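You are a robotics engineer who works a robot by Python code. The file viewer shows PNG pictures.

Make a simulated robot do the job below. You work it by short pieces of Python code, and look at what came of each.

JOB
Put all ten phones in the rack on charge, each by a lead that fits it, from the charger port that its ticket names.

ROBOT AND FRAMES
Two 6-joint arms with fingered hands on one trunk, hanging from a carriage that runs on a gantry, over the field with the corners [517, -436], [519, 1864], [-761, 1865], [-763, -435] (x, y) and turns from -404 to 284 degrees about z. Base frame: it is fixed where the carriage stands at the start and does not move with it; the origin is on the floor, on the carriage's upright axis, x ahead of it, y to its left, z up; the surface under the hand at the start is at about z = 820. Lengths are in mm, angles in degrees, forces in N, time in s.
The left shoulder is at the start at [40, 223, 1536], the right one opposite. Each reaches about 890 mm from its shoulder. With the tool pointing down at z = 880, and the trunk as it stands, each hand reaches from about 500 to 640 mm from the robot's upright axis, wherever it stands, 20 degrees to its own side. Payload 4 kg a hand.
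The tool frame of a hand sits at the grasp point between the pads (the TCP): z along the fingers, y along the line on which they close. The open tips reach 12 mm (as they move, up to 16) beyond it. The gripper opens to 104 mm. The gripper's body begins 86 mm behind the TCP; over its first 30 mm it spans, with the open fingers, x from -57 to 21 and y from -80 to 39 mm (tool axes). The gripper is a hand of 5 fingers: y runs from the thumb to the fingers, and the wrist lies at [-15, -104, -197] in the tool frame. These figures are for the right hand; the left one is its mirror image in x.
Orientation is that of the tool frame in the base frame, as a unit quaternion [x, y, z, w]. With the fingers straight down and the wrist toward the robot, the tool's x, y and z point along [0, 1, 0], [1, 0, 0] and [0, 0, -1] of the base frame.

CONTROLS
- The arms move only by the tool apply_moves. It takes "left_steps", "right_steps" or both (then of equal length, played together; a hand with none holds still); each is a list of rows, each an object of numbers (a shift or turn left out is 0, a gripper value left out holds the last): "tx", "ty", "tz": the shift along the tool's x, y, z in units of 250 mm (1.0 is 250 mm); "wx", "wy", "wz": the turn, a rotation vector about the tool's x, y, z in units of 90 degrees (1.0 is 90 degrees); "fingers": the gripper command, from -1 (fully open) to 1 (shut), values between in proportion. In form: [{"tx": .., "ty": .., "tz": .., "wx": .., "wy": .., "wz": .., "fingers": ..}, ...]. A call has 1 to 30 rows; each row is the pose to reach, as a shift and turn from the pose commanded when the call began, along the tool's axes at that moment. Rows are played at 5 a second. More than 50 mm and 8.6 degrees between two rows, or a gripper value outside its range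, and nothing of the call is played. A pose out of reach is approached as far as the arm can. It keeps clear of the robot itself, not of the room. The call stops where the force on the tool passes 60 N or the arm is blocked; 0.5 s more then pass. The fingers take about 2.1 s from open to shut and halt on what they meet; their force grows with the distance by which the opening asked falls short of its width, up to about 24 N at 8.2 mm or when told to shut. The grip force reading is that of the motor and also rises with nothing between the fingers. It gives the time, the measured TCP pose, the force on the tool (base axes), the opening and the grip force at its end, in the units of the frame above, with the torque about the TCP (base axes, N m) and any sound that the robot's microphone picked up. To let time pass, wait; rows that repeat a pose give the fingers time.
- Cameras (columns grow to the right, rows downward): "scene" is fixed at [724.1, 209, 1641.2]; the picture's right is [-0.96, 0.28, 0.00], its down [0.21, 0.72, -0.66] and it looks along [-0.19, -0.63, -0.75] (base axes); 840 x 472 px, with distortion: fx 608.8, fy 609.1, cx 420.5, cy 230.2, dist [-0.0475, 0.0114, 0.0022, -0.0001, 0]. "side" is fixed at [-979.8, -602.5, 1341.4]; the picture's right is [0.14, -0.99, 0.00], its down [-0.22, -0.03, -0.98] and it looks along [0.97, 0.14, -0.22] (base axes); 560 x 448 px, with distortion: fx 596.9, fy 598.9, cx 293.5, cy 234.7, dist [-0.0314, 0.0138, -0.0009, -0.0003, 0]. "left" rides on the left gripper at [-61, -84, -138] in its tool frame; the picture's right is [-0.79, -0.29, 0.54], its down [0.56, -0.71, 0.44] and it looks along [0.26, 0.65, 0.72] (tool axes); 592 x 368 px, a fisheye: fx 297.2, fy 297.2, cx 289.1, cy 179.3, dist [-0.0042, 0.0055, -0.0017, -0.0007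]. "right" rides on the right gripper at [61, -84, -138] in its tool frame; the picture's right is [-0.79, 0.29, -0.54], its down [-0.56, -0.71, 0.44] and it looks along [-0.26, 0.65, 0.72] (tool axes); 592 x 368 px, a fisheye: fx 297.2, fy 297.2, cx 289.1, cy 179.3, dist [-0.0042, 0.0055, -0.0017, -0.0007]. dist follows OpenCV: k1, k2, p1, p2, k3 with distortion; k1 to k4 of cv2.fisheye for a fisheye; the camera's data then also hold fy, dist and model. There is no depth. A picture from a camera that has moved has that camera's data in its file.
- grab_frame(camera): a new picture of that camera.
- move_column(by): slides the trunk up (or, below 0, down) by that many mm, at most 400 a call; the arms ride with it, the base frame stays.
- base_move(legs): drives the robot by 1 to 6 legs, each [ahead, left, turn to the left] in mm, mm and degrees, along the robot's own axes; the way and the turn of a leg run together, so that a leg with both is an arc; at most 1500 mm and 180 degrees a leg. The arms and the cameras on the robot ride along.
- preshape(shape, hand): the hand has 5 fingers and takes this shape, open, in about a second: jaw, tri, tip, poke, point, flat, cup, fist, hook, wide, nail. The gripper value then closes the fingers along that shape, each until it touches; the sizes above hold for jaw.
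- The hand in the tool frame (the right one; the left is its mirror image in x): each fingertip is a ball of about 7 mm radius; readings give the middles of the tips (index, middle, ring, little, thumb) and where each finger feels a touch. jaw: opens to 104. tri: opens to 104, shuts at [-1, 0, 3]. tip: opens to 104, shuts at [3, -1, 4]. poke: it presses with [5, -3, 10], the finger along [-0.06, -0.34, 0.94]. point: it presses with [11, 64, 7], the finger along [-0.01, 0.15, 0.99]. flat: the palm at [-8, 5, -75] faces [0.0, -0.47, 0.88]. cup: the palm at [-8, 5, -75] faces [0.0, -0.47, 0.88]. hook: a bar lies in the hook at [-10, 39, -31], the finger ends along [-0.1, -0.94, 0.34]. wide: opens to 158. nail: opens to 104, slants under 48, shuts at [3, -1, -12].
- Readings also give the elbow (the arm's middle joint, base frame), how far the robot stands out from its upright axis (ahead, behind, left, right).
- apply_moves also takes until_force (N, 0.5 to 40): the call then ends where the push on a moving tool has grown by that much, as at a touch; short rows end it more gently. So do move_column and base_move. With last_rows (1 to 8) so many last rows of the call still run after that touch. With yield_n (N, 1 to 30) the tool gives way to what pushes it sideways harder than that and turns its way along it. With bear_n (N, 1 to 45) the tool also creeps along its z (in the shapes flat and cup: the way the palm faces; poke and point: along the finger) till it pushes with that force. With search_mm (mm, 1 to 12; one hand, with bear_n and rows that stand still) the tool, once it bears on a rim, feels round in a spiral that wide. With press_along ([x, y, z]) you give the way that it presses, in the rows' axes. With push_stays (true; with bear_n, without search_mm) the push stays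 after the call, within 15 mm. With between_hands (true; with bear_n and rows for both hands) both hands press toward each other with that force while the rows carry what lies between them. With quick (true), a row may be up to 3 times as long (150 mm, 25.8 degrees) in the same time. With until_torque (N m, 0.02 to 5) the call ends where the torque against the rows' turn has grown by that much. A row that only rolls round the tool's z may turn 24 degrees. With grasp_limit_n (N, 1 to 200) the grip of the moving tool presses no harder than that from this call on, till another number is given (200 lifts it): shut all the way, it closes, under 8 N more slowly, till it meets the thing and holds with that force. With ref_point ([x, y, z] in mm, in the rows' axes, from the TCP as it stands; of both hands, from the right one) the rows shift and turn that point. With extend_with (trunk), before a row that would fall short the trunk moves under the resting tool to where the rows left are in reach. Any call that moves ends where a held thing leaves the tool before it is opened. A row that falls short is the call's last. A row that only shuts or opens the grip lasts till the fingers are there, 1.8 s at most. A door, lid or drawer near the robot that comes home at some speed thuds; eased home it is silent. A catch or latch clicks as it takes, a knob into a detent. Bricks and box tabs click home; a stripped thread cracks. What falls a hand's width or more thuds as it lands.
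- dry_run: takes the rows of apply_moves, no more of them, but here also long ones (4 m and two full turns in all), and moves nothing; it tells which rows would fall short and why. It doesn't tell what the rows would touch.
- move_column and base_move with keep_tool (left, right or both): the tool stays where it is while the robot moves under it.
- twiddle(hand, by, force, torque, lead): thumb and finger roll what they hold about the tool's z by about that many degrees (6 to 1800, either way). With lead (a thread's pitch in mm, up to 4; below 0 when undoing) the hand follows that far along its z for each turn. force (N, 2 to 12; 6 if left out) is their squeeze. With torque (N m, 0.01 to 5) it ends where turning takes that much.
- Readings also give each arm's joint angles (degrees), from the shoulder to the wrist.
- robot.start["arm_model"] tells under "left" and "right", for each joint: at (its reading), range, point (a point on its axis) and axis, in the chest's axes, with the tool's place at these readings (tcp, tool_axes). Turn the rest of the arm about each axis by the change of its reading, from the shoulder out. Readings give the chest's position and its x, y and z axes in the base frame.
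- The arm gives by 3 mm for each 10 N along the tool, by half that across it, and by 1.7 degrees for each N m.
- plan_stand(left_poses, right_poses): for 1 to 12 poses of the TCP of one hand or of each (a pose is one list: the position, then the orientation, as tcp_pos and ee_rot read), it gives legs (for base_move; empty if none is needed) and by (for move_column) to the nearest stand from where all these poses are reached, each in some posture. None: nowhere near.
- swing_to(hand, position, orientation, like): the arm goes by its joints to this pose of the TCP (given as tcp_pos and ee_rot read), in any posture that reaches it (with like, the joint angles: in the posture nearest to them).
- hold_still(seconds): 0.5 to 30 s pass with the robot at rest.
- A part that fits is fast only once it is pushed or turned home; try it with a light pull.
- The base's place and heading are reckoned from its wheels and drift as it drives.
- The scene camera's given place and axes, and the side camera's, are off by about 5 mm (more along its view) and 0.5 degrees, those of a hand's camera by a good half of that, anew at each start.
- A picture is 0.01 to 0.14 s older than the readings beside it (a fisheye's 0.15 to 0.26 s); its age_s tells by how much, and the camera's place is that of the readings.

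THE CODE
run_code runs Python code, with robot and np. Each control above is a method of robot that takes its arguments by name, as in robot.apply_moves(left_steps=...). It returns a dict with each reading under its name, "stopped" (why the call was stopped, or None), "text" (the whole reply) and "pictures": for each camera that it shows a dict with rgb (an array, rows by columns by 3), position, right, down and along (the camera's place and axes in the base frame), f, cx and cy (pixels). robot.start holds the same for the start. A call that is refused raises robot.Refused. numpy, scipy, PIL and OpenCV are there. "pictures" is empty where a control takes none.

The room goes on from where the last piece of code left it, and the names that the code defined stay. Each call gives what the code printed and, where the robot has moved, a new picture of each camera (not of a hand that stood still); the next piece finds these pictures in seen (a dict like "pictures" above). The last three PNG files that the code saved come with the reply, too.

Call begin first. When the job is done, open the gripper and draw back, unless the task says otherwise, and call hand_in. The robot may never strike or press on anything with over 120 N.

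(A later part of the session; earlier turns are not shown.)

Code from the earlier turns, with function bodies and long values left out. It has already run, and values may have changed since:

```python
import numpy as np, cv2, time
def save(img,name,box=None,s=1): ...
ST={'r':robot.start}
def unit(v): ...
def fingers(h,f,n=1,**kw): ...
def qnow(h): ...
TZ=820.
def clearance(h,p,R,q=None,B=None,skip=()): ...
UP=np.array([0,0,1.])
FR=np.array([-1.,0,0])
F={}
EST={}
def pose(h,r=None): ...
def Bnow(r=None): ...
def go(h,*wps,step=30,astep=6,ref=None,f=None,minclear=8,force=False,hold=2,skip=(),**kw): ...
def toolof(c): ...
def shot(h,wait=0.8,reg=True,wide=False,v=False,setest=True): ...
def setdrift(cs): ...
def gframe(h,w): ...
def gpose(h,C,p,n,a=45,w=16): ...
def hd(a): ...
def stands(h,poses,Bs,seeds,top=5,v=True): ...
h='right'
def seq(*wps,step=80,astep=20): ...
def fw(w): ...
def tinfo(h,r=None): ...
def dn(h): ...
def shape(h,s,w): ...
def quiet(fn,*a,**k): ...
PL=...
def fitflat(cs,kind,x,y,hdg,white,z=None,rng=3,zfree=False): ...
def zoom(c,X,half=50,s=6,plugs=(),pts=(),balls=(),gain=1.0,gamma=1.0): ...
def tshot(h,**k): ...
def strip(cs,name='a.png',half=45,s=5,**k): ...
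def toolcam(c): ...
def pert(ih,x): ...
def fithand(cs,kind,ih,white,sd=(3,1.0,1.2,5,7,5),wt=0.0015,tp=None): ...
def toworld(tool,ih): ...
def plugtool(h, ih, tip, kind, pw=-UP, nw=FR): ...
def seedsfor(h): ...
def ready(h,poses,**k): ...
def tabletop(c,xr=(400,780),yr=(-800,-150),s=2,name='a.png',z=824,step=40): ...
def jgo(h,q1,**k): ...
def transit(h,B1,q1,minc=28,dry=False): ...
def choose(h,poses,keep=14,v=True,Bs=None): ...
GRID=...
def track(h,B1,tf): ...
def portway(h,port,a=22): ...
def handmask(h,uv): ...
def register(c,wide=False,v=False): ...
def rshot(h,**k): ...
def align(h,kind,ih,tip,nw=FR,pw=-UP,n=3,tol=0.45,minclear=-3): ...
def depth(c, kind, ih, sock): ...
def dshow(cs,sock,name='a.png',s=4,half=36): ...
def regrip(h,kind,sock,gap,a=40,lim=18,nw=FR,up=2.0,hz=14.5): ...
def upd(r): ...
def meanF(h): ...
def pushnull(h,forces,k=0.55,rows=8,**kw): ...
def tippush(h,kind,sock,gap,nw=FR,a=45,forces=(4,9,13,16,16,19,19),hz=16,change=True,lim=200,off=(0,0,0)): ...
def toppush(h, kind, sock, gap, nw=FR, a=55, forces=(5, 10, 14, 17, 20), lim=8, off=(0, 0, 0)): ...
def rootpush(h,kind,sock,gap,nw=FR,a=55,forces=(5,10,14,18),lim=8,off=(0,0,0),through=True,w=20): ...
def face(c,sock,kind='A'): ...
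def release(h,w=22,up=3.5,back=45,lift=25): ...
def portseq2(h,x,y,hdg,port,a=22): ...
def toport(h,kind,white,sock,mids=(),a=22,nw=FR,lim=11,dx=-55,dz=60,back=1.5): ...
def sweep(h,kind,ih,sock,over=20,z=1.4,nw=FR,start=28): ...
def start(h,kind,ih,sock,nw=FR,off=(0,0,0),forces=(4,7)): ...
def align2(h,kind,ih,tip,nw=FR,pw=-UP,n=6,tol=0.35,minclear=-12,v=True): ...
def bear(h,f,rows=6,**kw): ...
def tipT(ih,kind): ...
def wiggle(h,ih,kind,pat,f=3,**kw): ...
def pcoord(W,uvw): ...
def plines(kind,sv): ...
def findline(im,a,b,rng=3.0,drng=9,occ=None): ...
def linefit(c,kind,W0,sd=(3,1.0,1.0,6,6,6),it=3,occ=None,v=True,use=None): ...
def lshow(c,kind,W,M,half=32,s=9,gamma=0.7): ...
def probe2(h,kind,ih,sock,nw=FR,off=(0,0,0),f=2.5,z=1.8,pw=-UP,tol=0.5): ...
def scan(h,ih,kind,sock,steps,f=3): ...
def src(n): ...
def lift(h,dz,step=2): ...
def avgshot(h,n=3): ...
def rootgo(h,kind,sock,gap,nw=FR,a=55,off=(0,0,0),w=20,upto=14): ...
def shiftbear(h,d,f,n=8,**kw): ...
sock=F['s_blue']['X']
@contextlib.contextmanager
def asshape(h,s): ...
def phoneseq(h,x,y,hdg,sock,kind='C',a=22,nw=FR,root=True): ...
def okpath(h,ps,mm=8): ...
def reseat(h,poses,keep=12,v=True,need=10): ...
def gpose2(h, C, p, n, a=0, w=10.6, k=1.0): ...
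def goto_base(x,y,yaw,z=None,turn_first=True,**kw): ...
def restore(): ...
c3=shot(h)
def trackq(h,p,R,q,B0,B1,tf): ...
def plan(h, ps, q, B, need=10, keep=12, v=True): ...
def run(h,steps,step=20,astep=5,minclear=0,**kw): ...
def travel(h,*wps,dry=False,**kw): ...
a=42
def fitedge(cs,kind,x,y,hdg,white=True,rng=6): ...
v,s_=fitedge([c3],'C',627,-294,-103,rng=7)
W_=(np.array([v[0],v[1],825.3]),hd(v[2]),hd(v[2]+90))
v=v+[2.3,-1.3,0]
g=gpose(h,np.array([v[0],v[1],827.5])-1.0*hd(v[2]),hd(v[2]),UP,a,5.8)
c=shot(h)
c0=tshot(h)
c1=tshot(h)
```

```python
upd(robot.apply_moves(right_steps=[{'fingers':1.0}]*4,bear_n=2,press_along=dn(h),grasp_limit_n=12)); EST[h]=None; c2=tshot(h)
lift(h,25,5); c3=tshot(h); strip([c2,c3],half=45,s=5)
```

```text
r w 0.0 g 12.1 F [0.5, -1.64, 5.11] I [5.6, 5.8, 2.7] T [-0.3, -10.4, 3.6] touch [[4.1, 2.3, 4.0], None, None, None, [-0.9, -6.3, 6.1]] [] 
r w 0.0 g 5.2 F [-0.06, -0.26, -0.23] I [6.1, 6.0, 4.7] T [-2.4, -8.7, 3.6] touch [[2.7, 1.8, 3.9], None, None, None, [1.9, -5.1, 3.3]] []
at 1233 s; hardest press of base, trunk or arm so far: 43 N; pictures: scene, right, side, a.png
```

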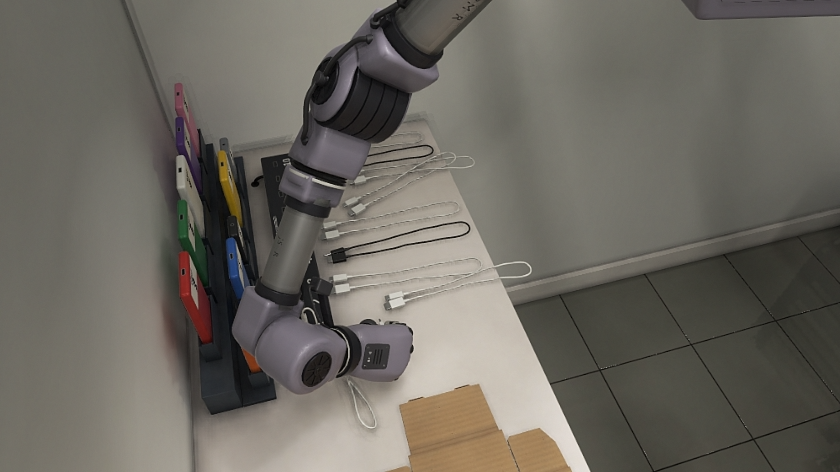

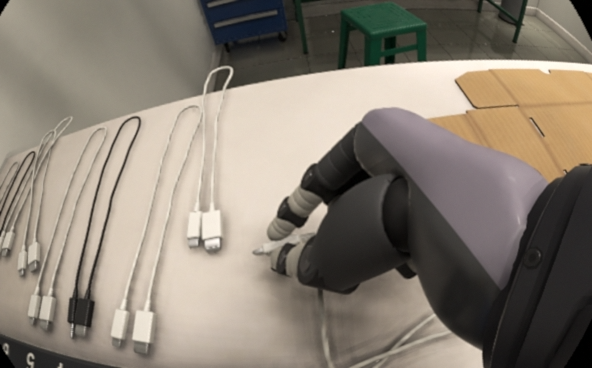

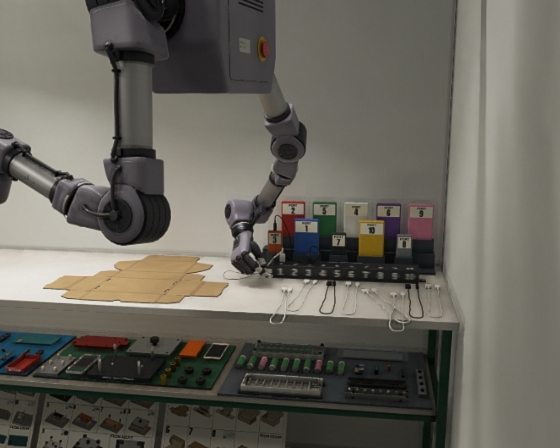

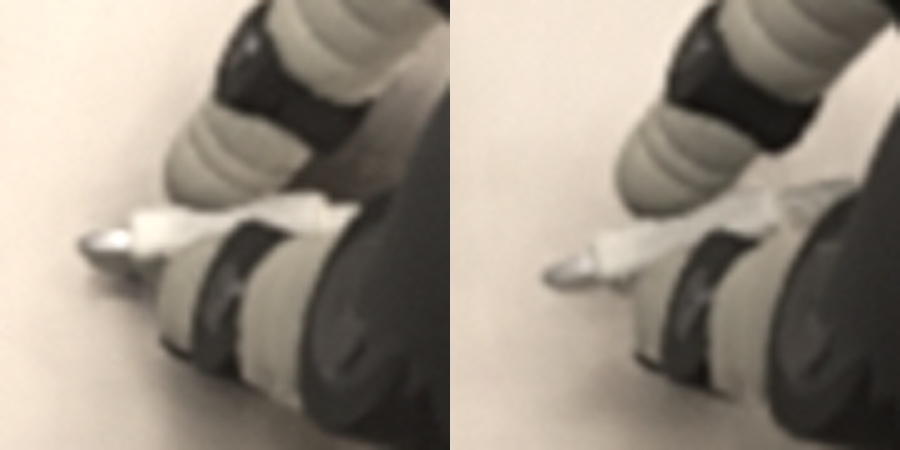

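```python
upd(robot.apply_moves(right_steps=[{'fingers':1.0}]*10,grasp_limit_n=12)); tinfo(h); c=avgshot(h,4); tinfo(h)
o_,G=gframe(h,5.8); pT=G@np.array([np.cos(np.radians(a)),0,np.sin(np.radians(a))]); nT=G@np.array([0,-1.,0])
ihA=(o_+1.0*pT+G@np.array([-np.sin(np.radians(a)),0,np.cos(np.radians(a))])*2.5,pT,nT); ct=toolcam(c)
best=None
for yw in (-25,-15,15,25):
    x0=np.array([0,0,0,0,yw,0.]); x,s_=fithand([c],'C',pert(ihA,x0),True,sd=(3,2.5,1.0,10,8,10)); print(yw,x,s_)
    if best is None or s_>best[0]: best=(s_,pert(pert(ihA,x0),x))
ih=best[1]; print(ih)
save(np.hstack([zoom(ct,ih[0]+3*ih[1],32,8,[('C',*ih)]),zoom(ct,ih[0]+3*ih[1],32,8)]),'a.png')
```

```text
r w 0.0 g 5.2 F [-0.05, 0.19, 0.0] I [6.1, 6.0, 4.7] T [-2.4, -8.7, 3.6] touch [[3.9, 1.8, 3.1], None, None, None, [1.3, -4.8, 2.9]] [] 
r w 0.0 g 5.6 F [-0.06, 0.18, 0.04] I [6.1, 6.0, 4.7] T [-2.4, -8.7, 3.6] touch [[2.6, 1.5, 4.5], None, None, None, [1.5, -4.9, 2.6]] [] 
-25 [ -2.45   1.63   0.51 -14.85   2.13   2.82] 0.1904764695643736
-15 [-3.21 -0.36 -0.29 -7.83 -1.5  12.51] 0.14187623376666395
15 [ -3.21   3.86   2.28   3.75 -13.04 -10.99] 0.1493364737355011
25 [ -3.48   2.69   1.67   3.21 -13.53  -9.75] 0.12482089580541415
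(array([-0.28,  0.82,  5.78]), array([ 0.52, -0.58,  0.63]), array([-0.68, -0.73, -0.1 ]))
at 1235 s; hardest press of base, trunk or arm so far: 43 N; pictures: scene, side, a.png
```

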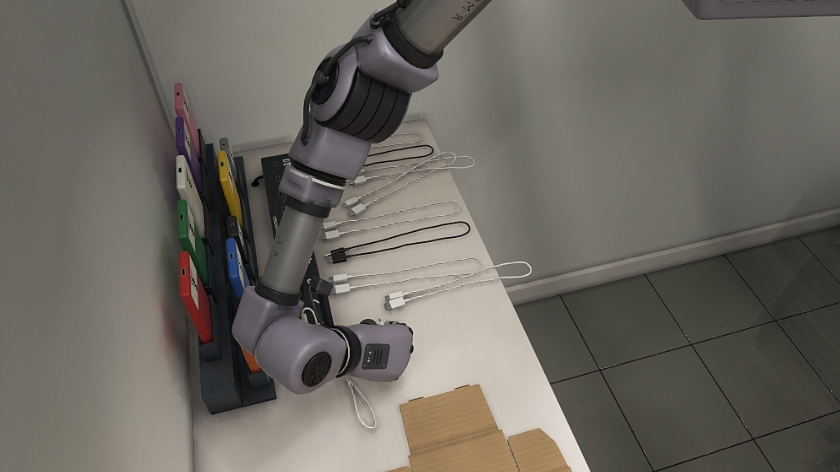

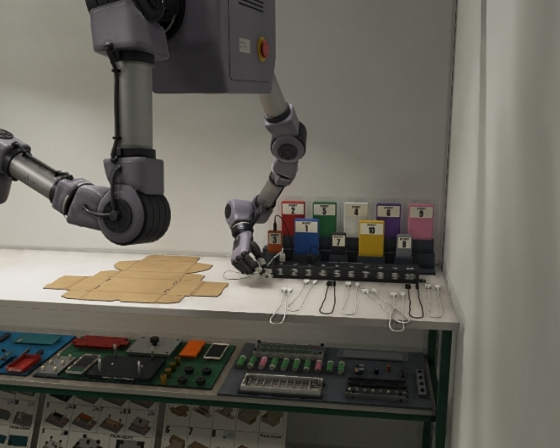

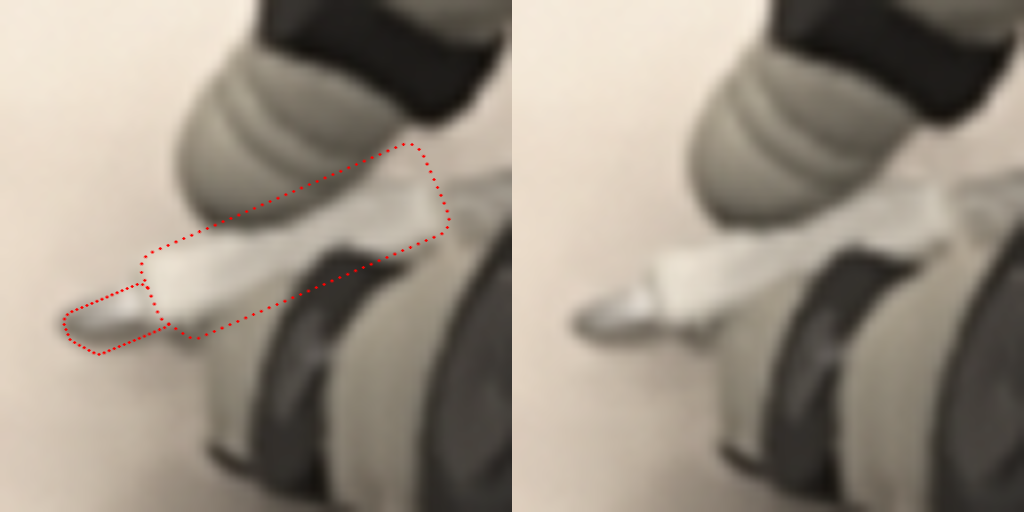

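```python
x0=pert(ihA,np.array([0,0,0,0,-17,0.])); x,s_=fithand([c],'C',x0,True,sd=(3,2.0,1.5,4,3,6)); print(x,s_); ih=pert(x0,x)
save(zoom(ct,ih[0]+3*ih[1],32,8,[('C',*ih)]),'a.png')
i1=plugtool(h,ih,sock+[-50,10,45],'C'); i2=plugtool(h,ih,sock+[0,0,-7],'C'); print(clearance(h,*i2),i2)
p,R=pose(h); best=[]
for hm in ((-60,0),(-50,20),(-40,40)):
    m1=gpose(h,(640,-300,900),hd(hm[0]),UP,a,5.8); m2=gpose(h,(690,-330,970),hd(hm[1]),UP,a,5.8)
    try: print(hm); st_,q_,B_=plan(h,seq((p,R),(p+[0,0,30],R),m1,m2,i1,i2,step=60,astep=15),qnow(h),Bnow())
    except RuntimeError as e: print(e)
```

```text
[-3.37 -0.81 -0.09 -3.52  0.32  8.75] 0.13655376424419577
(12.4, 'red', 6) (array([ 818.35, -385.36,  993.12]), array([[ 0.51,  0.84,  0.19],
       [ 0.71, -0.28, -0.65],
       [-0.49,  0.47, -0.73]]))
(-60, 0)
  stand [ 100. -170. 1490.   70.] poses 12 score 11 [ -53   74   98 -151   95  -18]
  stand [   0. -120. 1490.   70.] poses 2 score 10 [ -56   80   76 -153   77  -54]
plan stuck, 3 left, q [ -56.   80.    0.   76. -153.   77.  -54.]
(-50, 20)
  stand [ 150. -420. 1490.  100.] poses 9 score 16 [ -46   55  101 -145   96   50]
  stand [   0. -420. 1540.  100.] poses 7 score 14 [ -45   66   61 -147   83  -59]
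  stand [ -50. -420. 1490.  100.] poses 2 score 10 [ -35   66   40 -154   73  -85]
  stand [  50. -420. 1490.  100.] poses 1 score 11 [ -44   65   59 -151   84  -72]
(-40, 40)
  stand [ 150. -420. 1440.  100.] poses 9 score 13 [ -53   64  111 -143   95   55]
  stand [ -50. -420. 1490.   90.] poses 1 score 13 [ -44   67   80 -151   69   19]
plan stuck, 9 left, q [ -44.   67.    0.   80. -151.   69.   19.]
at 1235 s; hardest press of base, trunk or arm so far: 43 N; pictures: a.png
```

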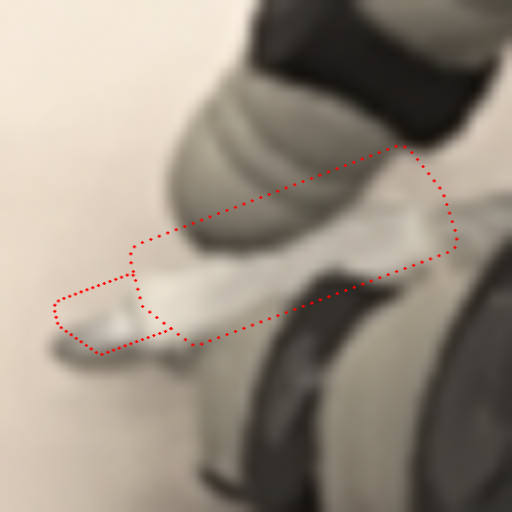

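```python
p,R=pose(h)
travel(h,(np.array([560,-280,865.]),R),(np.array([490,-275,860.]),R),step=10,until_force=2.5); c=tshot(h); sC=shot('scene',0); tabletop(sC,(420,780),(-400,-120),2.5)
```

```text
stand None poses 4 score 26 [ -26   28   73 -117   87   94]
r w 0.0 g 5.5 F [0.13, 0.16, -0.13] I [6.1, 6.0, 4.7] T [-2.4, -8.7, 3.6] touch [[2.5, 2.0, 3.9], None, None, None, [-0.2, -3.7, 3.6]] []
at 1243 s; hardest press of base, trunk or arm so far: 43 N; pictures: scene, right, side, a.png
```

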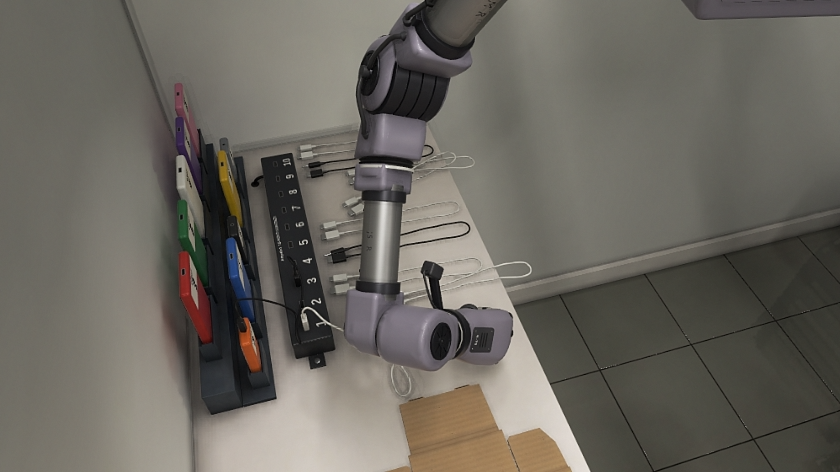

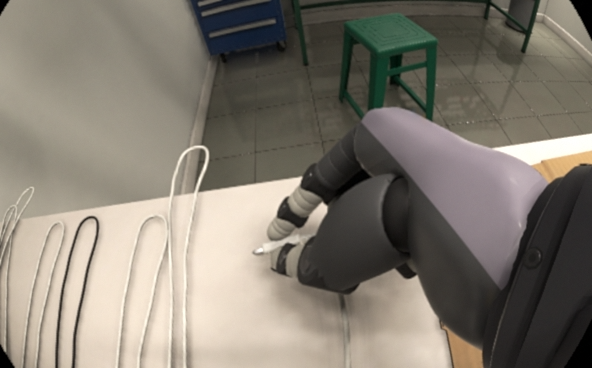

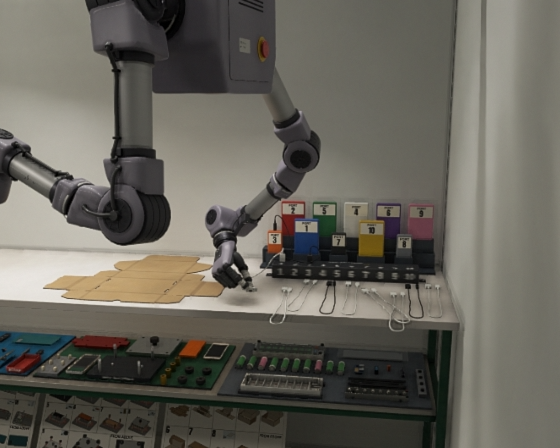

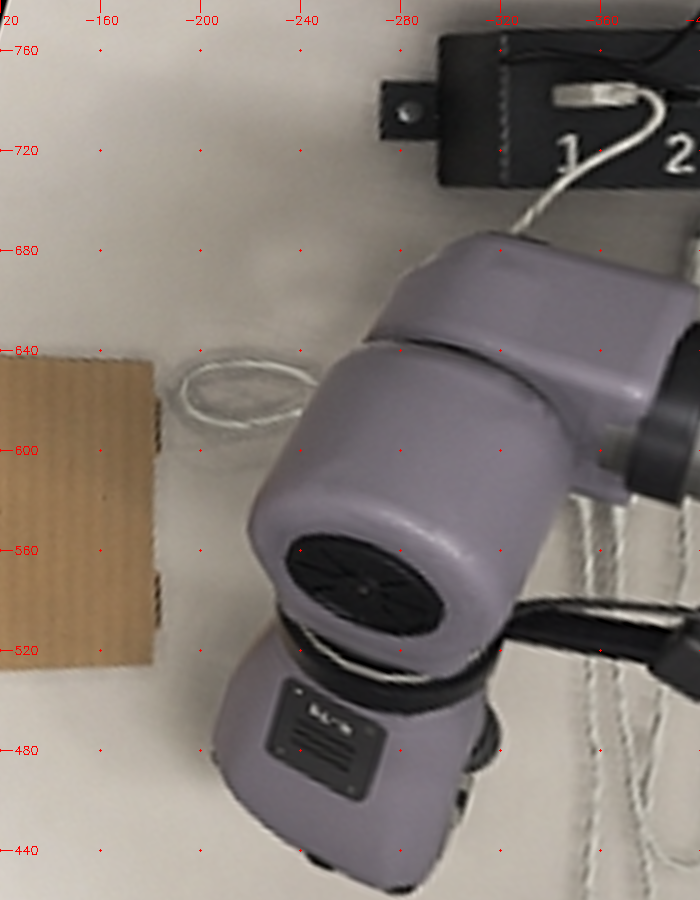

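```python
p,R=pose(h); go(h,(np.array([505,-278,838.]),R),step=5,minclear=-3); c0=tshot(h); print(c0['tips'])
fingers(h,fw(22),4); c1=tshot(h); lift(h,30,6); p,R=pose(h); R2=gpose(h,[0,0,0],hd(-90),UP,10,10)[1]; travel(h,(p+[10,25,45],R2)); c2=rshot(h,wait=2); strip([c0,c1],half=45,s=5)
save(zoom(c2,np.array([510,-275,824.]),70,4),'b.png')
```

```text
r w 0.0 g 5.2 F [0.07, 0.04, 0.1] I [6.1, 6.0, 4.7] T [-2.4, -8.7, 3.6] touch [[2.5, 2.3, 3.8], None, None, None, [-0.1, -5.6, 3.4]] [] 
[array([ 492.65, -282.8 ,  838.24]), array([ 509.41, -281.22,  835.78])]
r w 22.9 g 0.1 F [-0.23, -0.15, 0.05] I [7.1, 16.9, 4.0] T [0.3, -19.8, 3.9] touch None [] 
  stand None poses 3 score 20 [-46  43  94 -96  60  74]
at 1253 s; hardest press of base, trunk or arm so far: 43 N; pictures: scene, right, side, a.png, b.png
```

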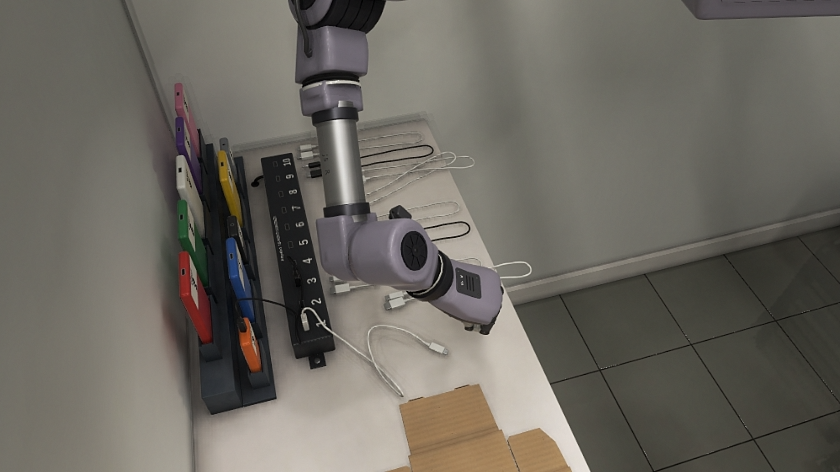

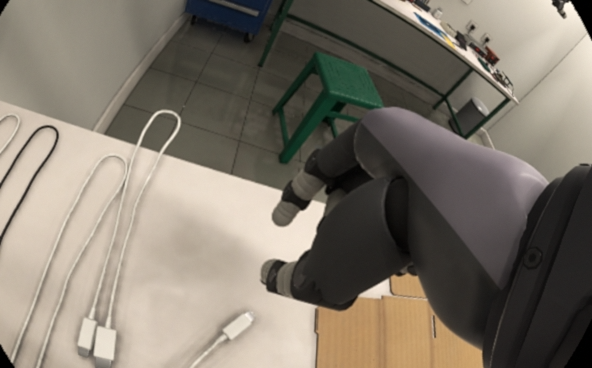

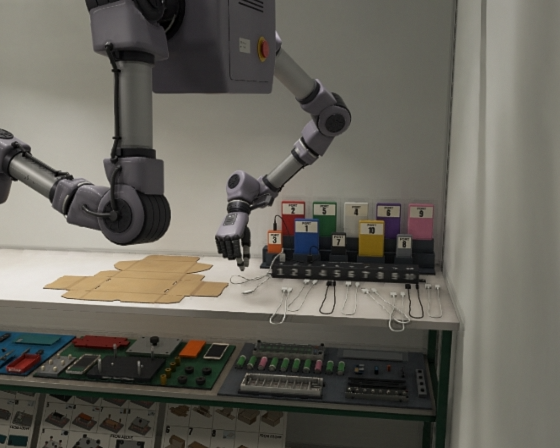

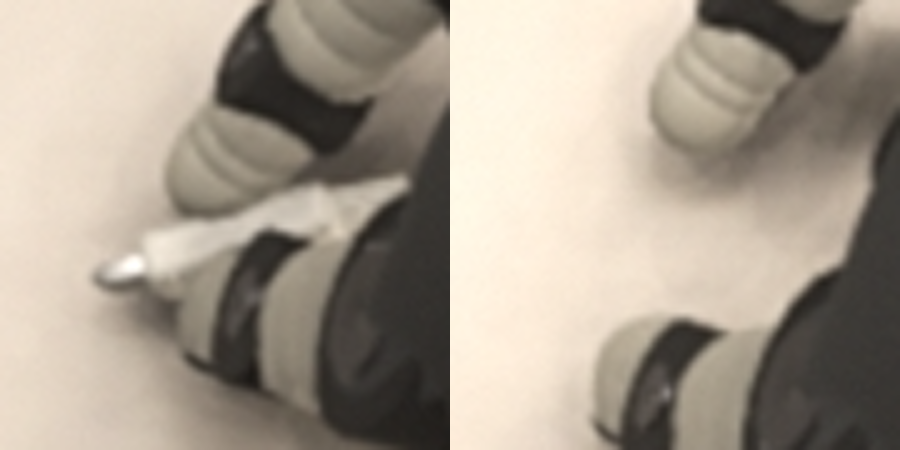

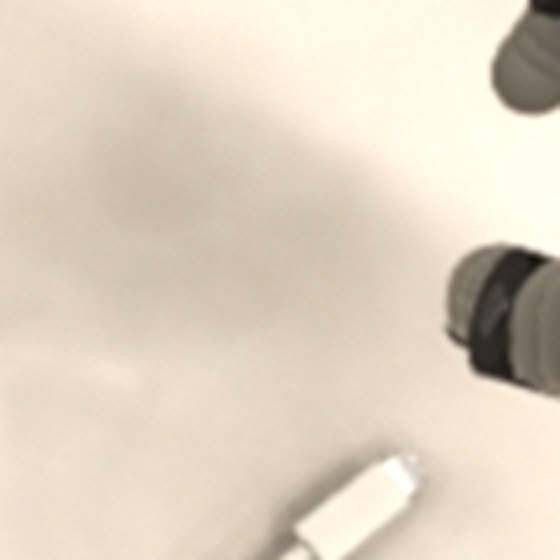

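```python
sC=shot('scene',0); v,s_=fitflat([sC],'C',550,-250,135,True,rng=12); print(v,s_); v,s_=fitflat([sC],'C',*v,True,rng=2); print(v,s_)
shape(h,'nail',20)
a=3; g=gpose2(h,[v[0],v[1],828],hd(v[2]),UP,a); hv=(g[0]-25*hd(v[2])+[0,0,90],g[1])
i1=gpose2(h,sock+[-70,0,45],-UP,FR,a); i2=gpose2(h,sock+[0,0,10],-UP,FR,a); print(clearance(h,*i1),clearance(h,*i2),clearance(h,*i2,skip=('blue',)))
s2=seq(hv,g,(g[0]+[0,0,70],g[1]),i1,i2)
out=stands(h,s2,GRID[h],seedsfor(h),top=5)
save(zoom(sC,np.array([v[0],v[1],823]),60,5,[('C',np.array([v[0],v[1],823]),hd(v[2]),UP)]),'a.png')
```

```text
[ 555.18 -256.88  137.21] 0.3250240165667868
[ 555.19 -256.87  137.23] 0.3250207980286821
(74.5, 'blue', 10) (-2.3, 'blue', 10) (30.7, 'charger', 4)
30 [ 100. -420. 1540.   70.] margin 30 clear 68 q5 23 [-26  13  92 -19 -39  59] [ -15   35   33 -134  -62  117]
30 [ 100. -420. 1540.   70.] margin 30 clear 68 q5 23 [-26  13  92 -19 -39  59] [ -15   35   33 -134  -62  117]
30 [ 100. -420. 1540.   70.] margin 30 clear 68 q5 23 [-26  13  92 -19 -39  59] [ -15   35   33 -134  -62  117]
30 [ 100. -420. 1540.   70.] margin 30 clear 68 q5 23 [-26  13  92 -19 -39  59] [ -15   35   33 -134  -62  117]
28 [ 200.   30. 1340.  -10.] margin 28 clear 125 q5 36 [   0   31  103 -125   73  144] [ 33  18  33 -56  67 -14]
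at 1257 s; hardest press of base, trunk or arm so far: 43 N; pictures: scene, right, side, a.png
```

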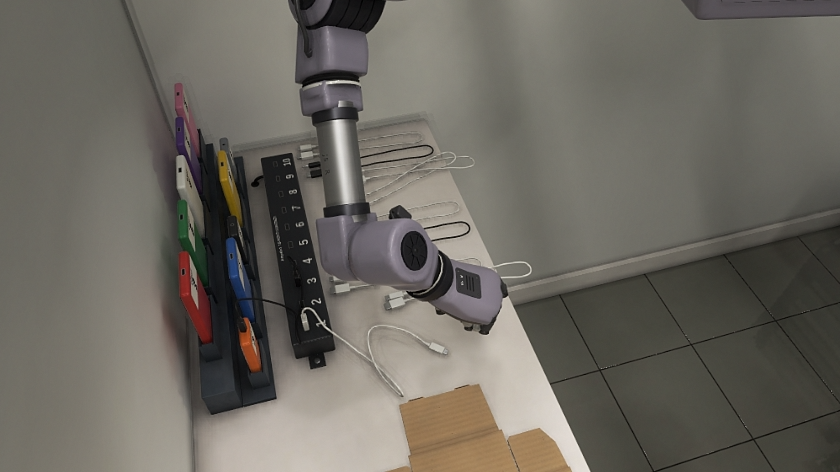

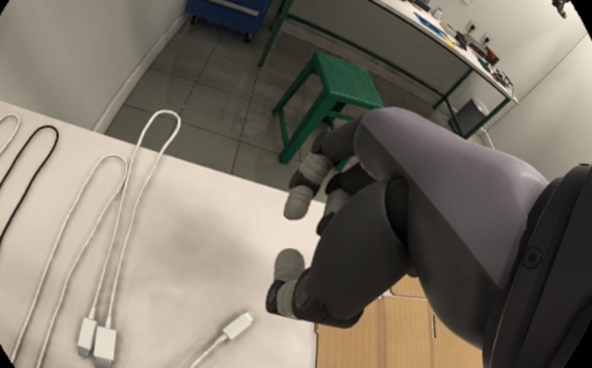

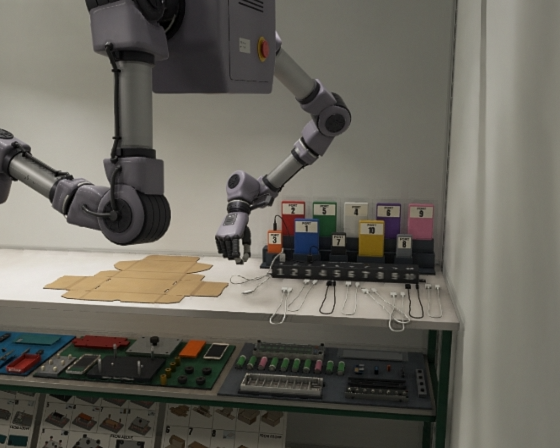

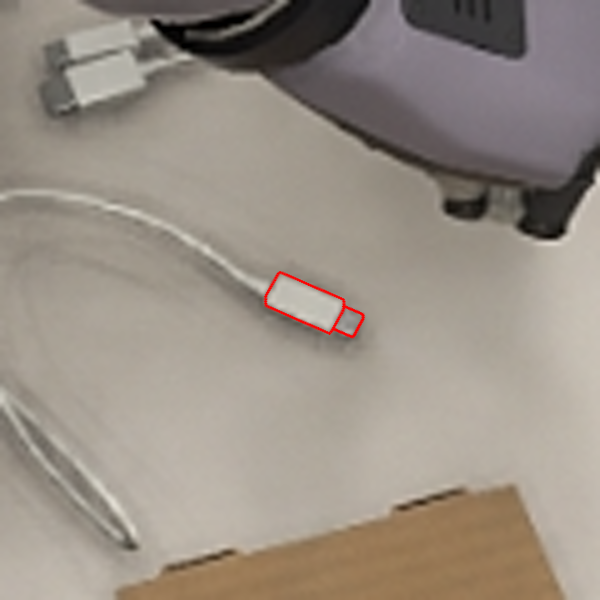

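```python
Bs=GRID[h][GRID[h][:,3]<=30]
c=ready(h,s2,Bs=Bs,keep=99)
def locate2(h,kind,x,y,hdg,white,a=3,rng=6,extra=(),flip=0):
    g=gpose2(h,(x,y,828),hd(hdg+flip),UP,a,PL[kind]['W']); go(h,(g[0]-22*hd(hdg+flip)+[0,0,38],g[1]),minclear=0); c=rshot(h)
    if c['n']<2: EST[h]=toolof(c)
    v,sc=fitflat([c]+list(extra),kind,x,y,hdg,white,rng=rng); print('flat',v,round(sc,3),'n',c['n']); c['W']=(kind,np.array([v[0],v[1],TZ+PL[kind]['T']/2]),hd(v[2]),UP)
    return v,c
v2,c=locate2(h,'C',*v,True,rng=6); save(zoom(c,c['W'][1],50,5,[c['W']]),'b.png')
```

```text
stand 28 [ 200.   30. 1340.  -10.] margin 28 clear 125 q5 36 [   0   31  103 -125   73  144] [ 33  18  33 -56  67 -14]
transit via 1 clear [99. 99.] cap [80. 60.]
flat [ 555.78 -255.22  138.64] 0.271 n 0
at 1272 s; hardest press of base, trunk or arm so far: 43 N; pictures: scene, right, left, side, b.png
```

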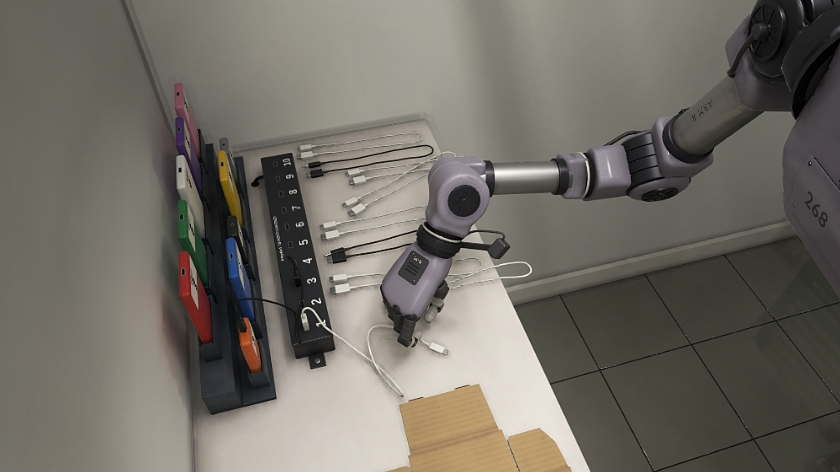

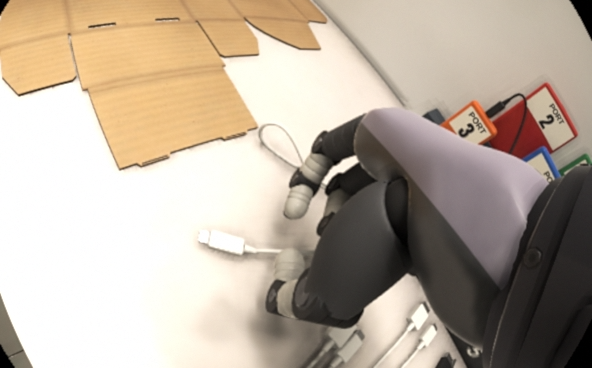

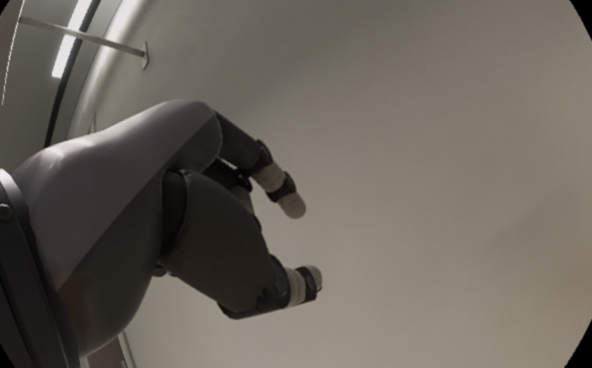

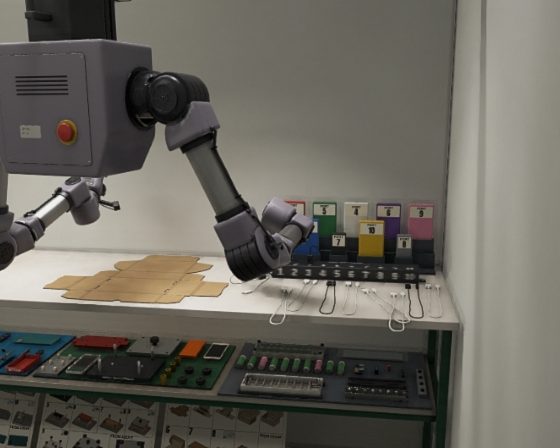

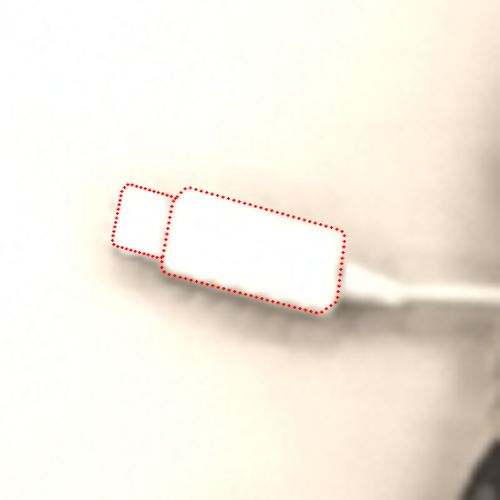

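```python
def pick2(h,kind,v,a=3,back=1.5,side=0,lim=5,lim2=10,f=3,up=22,k=1.0,flip=0):
    p_=hd(v[2]); W=PL[kind]['W']; g=gpose2(h,np.array([v[0],v[1],828.0])-back*p_+side*np.cross(UP,p_),hd(v[2]+flip),UP,a,W,k)
    go(h,(g[0]+[0,0,22],g[1]),minclear=-2); go(h,(g[0]+[0,0,10],g[1]),minclear=-2); c=shot(h)
    go(h,(g[0]+[0,0,5],g[1]),step=3,minclear=-5); bear(h,f,10); c2=tshot(h); print(' tips',c2['tips'],c2['n'])
    if np.mean(c2['tips'],0)[2]>831: print('NOT DOWN'); return [c2]
    upd(robot.apply_moves(**{h+'_steps':[{'fingers':1.0}]*3},bear_n=f,press_along=dn(h),grasp_limit_n=lim)); EST[h]=None; c3=tshot(h)
    upd(robot.apply_moves(**{h+'_steps':[{'fingers':1.0}]*8},bear_n=f,press_along=dn(h),grasp_limit_n=lim2)); EST[h]=None; c4=tshot(h)
    lift(h,up,5); c5=tshot(h)
    return [c2,c3,c4,c5]
cs=pick2(h,'C',v2,a=3,back=2); strip(cs,half=36,s=4)
```

```text
r w 19.9 g 0.1 F [0.49, -0.7, 2.7] I [6.8, 16.3, -12.3] T [-0.2, -18.1, -13.0] touch [[5.3, 15.2, -4.3], None, None, None, [3.7, -14.3, -5.2]] [] 
 tips [array([ 569.64, -244.96,  827.38]), array([ 544.84, -269.8 ,  828.09])] 3
r w 9.4 g 4.8 F [-0.18, 0.31, 1.71] I [6.6, 8.6, -12.2] T [0.1, -13.1, -13.9] touch [[5.5, 6.0, -9.6], None, None, None, [0.9, -7.7, -13.4]] [] 
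r w 9.0 g 9.4 F [-0.84, 0.35, 2.76] I [6.6, 8.6, -12.2] T [0.0, -11.8, -14.0] touch [[3.4, 5.0, -8.9], None, None, None, [1.1, -6.5, -12.8]] [] 
r w 7.5 g 9.6 F [0.01, -0.26, 0.25] I [7.0, 9.0, -11.7] T [0.0, -11.8, -14.0] touch [[5.0, 3.8, -11.0], None, None, None, [1.4, -6.4, -13.5]] []
at 1286 s; hardest press of base, trunk or arm so far: 43 N; pictures: scene, right, side, a.png
```

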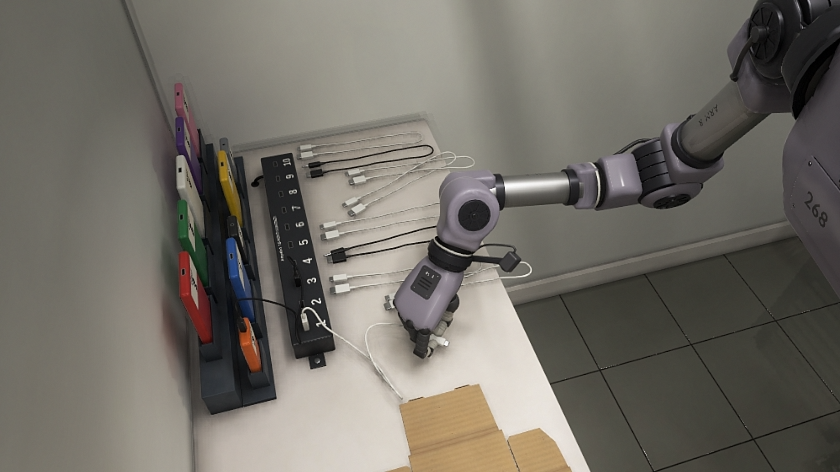

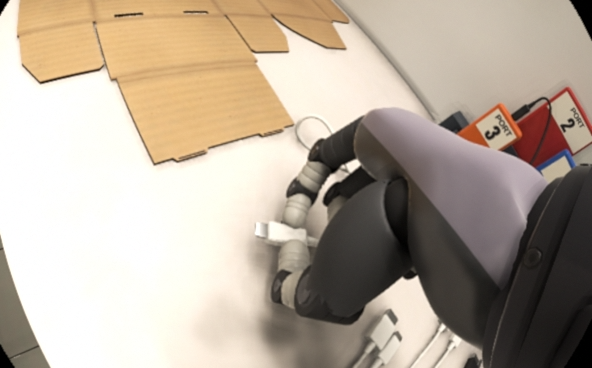

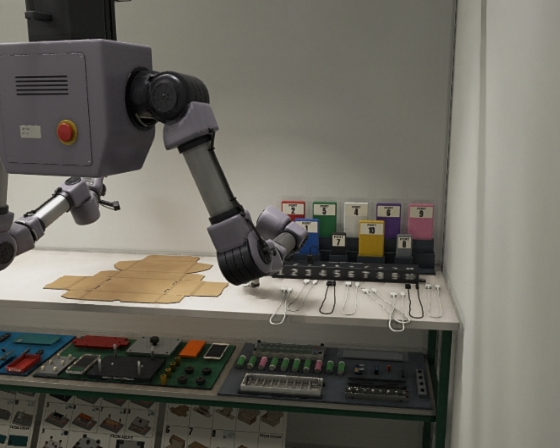

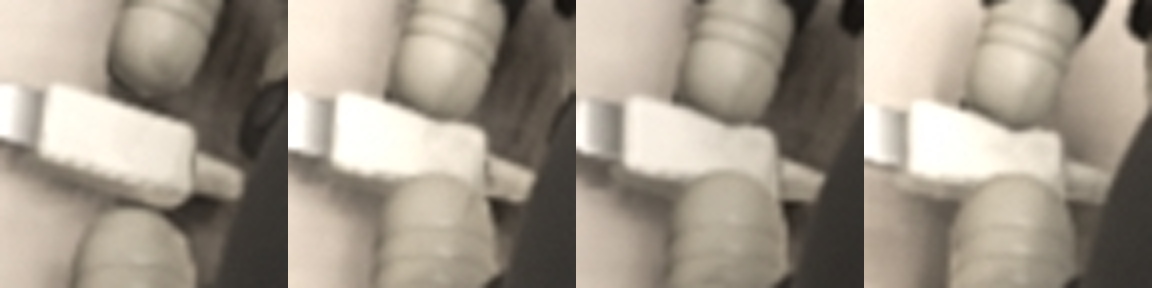

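```python
def touches(h,n=8):
    T_=[]
    for i in range(n):
        r=upd(robot.hold_still(seconds=0.5)); t=r.get(h+'_touch')
        if t and t[0] is not None and t[4] is not None: T_.append([t[0],t[4]])
    return np.mean(T_,0) if T_ else None
def ihfrom(c,kind,v):
    p,R=toolof(c); return R.T@(np.array([v[0],v[1],TZ+PL[kind]['T']/2])-p),R.T@hd(v[2]),R.T@UP
vv,s_=fitflat([cs[2]],'C',*v2,True,rng=3); ih0=ihfrom(cs[2],'C',vv); print(vv,s_,ih0,cs[2]['n'])
Tm=touches(h); print(Tm, Tm.mean(0), unit(Tm[0]-Tm[1]), np.cross(ih0[2],ih0[1]))
p,R=pose(h); i1=plugtool(h,ih0,sock+[-60,0,-30],'C'); print(clearance(h,*i1))
travel(h,(p+[10,-10,60],R),i1); c1=avgshot(h); tinfo(h)
if c1['n']>=5: setdrift([c1])
go(h,plugtool(h,ih0,sock+[-45,0,20],'C'),step=15); c2=avgshot(h); 
x,s_=fithand([c1,c2],'C',ih0,True,sd=(2,1.0,1.5,8,5,6)); print('in hand',x,round(s_,3),c1['n'],c2['n']); ih=pert(ih0,x)
save(np.vstack([np.hstack([zoom(toolcam(c_),ih[0]+4*ih[1],28,7,pl) for c_ in (c1,c2,cs[2])]) for pl in ([('C',*ih)],[])]),'a.png')
```

```text
[ 555.65 -256.91  139.47] 0.31525746360745 (array([ 4.34, -2.24, -8.9 ]), array([ 0.96, -0.27,  0.06]), array([ 0.06, -0.01, -1.  ])) 3
[[  4.9    3.83 -10.88]
 [  1.05  -6.81 -13.04]] [  2.98  -1.49 -11.96] [0.33 0.92 0.19] [-0.27 -0.96 -0.01]
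(46.0, 'table', 4)
  stand None poses 9 score 31 [ 20  20  48 -53  65 -11]
r w 7.1 g 10.2 F [0.03, -0.11, -0.21] I [6.7, 8.5, -11.7] T [-0.9, -12.3, -14.4] touch [[4.4, 3.8, -10.7], None, None, None, [1.3, -6.7, -11.9]] [] 
drift yaw -0.02 at work [-2.53  0.28  0.  ]
in hand [ 0.88  2.35 -0.77  2.95 -0.53  3.95] 0.202 17 20
at 1299 s; hardest press of base, trunk or arm so far: 43 N; pictures: scene, right, side, a.png
```

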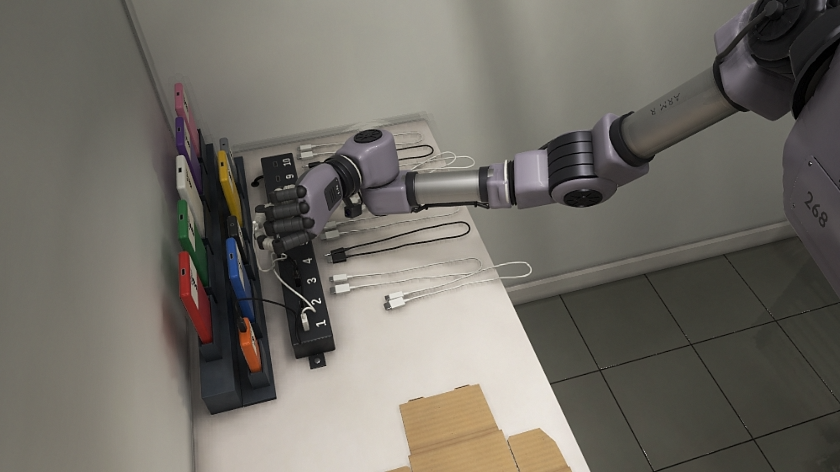

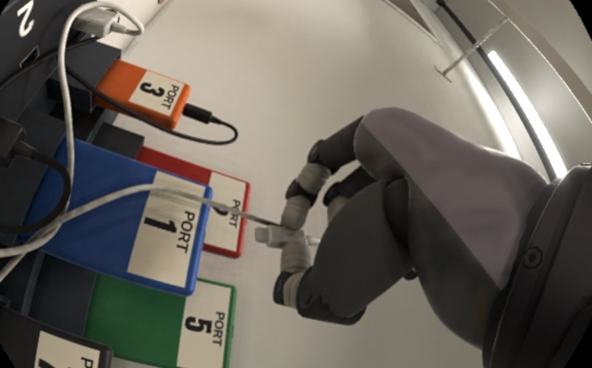

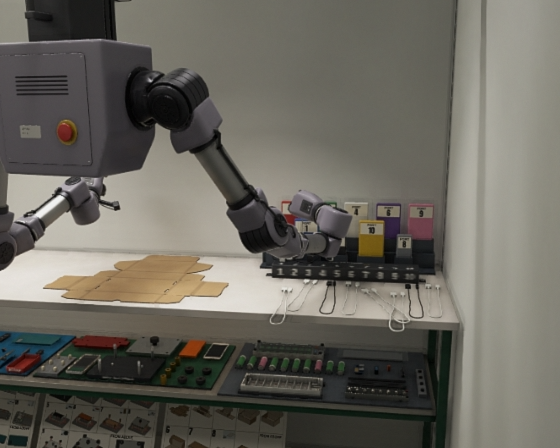

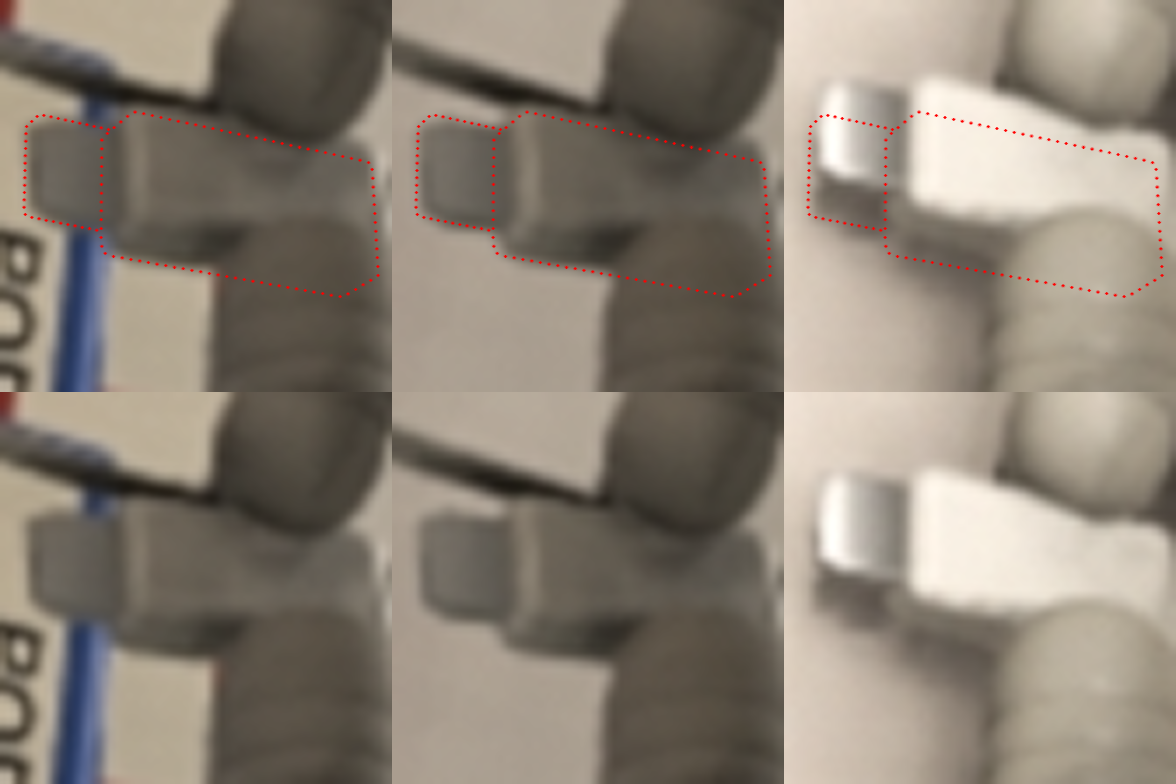

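```python
def avgscene(n=8):
    ims=[shot('scene',wait=0) for i in range(n)]; c=ims[-1]; c['rgb']=np.mean([i['rgb'].astype(float) for i in ims],0).round().astype(np.uint8); return c
sC=avgscene(); W_=toworld(toolof(c2),ih); print(W_, touches(h))
socks=[F[k_]['X'] for k_ in F if k_.startswith('s_')]
save(np.hstack([zoom(sC,W_[0],26,11,[('C',*W_)],socks,gamma=0.7),zoom(sC,W_[0],26,11,gamma=0.7)]),'b.png')
```

```text
(array([ 777.7 , -390.6 , 1015.58]), array([-0.01, -0.07, -1.  ]), array([-1.  ,  0.05,  0.01])) [[  5.06   4.05 -11.08]
 [  1.    -7.2  -10.83]]
at 1303 s; hardest press of base, trunk or arm so far: 43 N; pictures: scene, side, b.png
```

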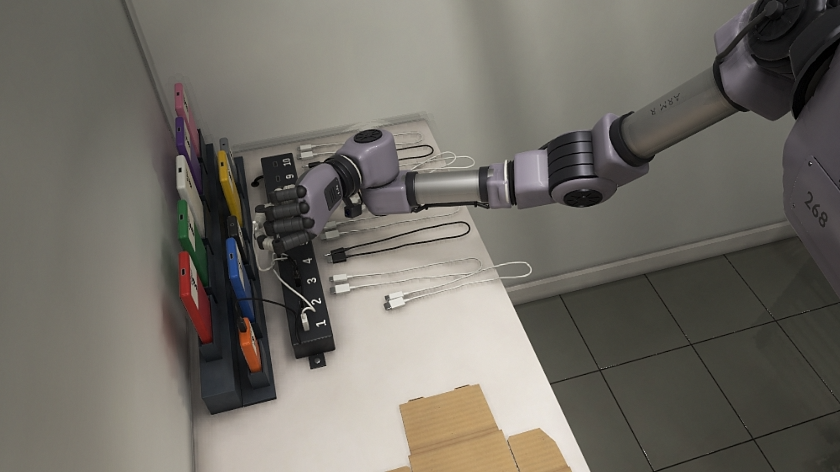

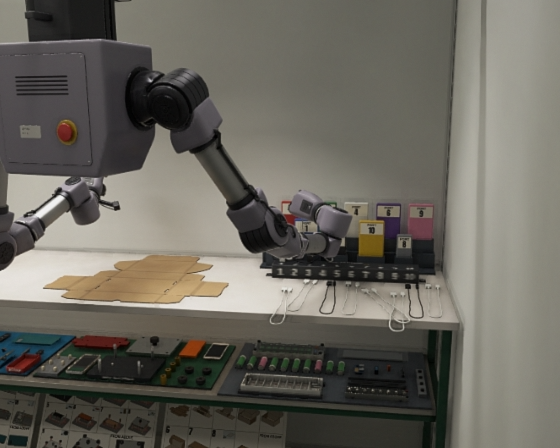

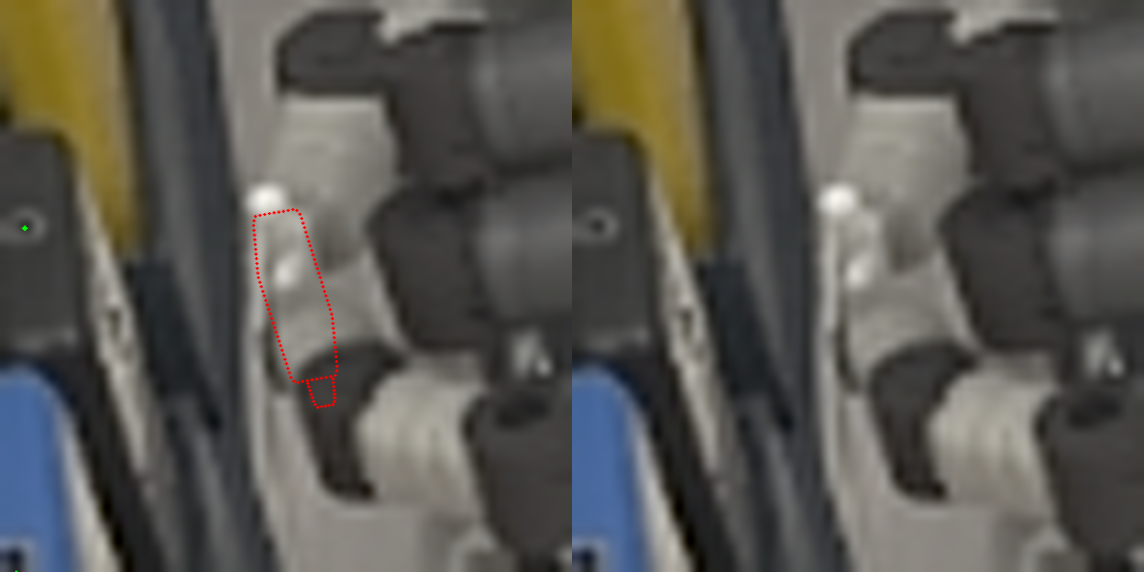

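```python
go(h,plugtool(h,ih,sock+[-25,22,16],'C'),plugtool(h,ih,sock+[0,20,12],'C'),step=8); c1=rshot(h); go(h,plugtool(h,ih,sock+[0,0,6],'C'),step=5,minclear=-3); c2=avgshot(h); tinfo(h)
x,s_=fithand([c2],'C',ih,True,sd=(1,0.5,0.5,2,2,2)); print('in hand',x,round(s_,3),c2['n'])
sC=avgscene(); W_=toworld(toolof(c2),ih)
save(np.hstack([zoom(c2,W_[0]+8*W_[1],36,6,[('C',*W_)],[sock]),zoom(c2,W_[0]+8*W_[1],36,6),zoom(sC,W_[0],27,8,[('C',*W_)],socks,gamma=0.7)]),'a.png')
```

```text
r w 7.0 g 10.0 F [0.09, -0.14, 0.04] I [6.7, 8.5, -11.7] T [-0.9, -12.3, -14.4] touch [[5.3, 3.6, -11.1], None, None, None, [1.7, -7.1, -10.8]] [] 
in hand [-0.04  0.01 -0.07 -0.18  0.34  1.11] 0.206 14
at 1308 s; hardest press of base, trunk or arm so far: 43 N; pictures: scene, right, side, a.png
```

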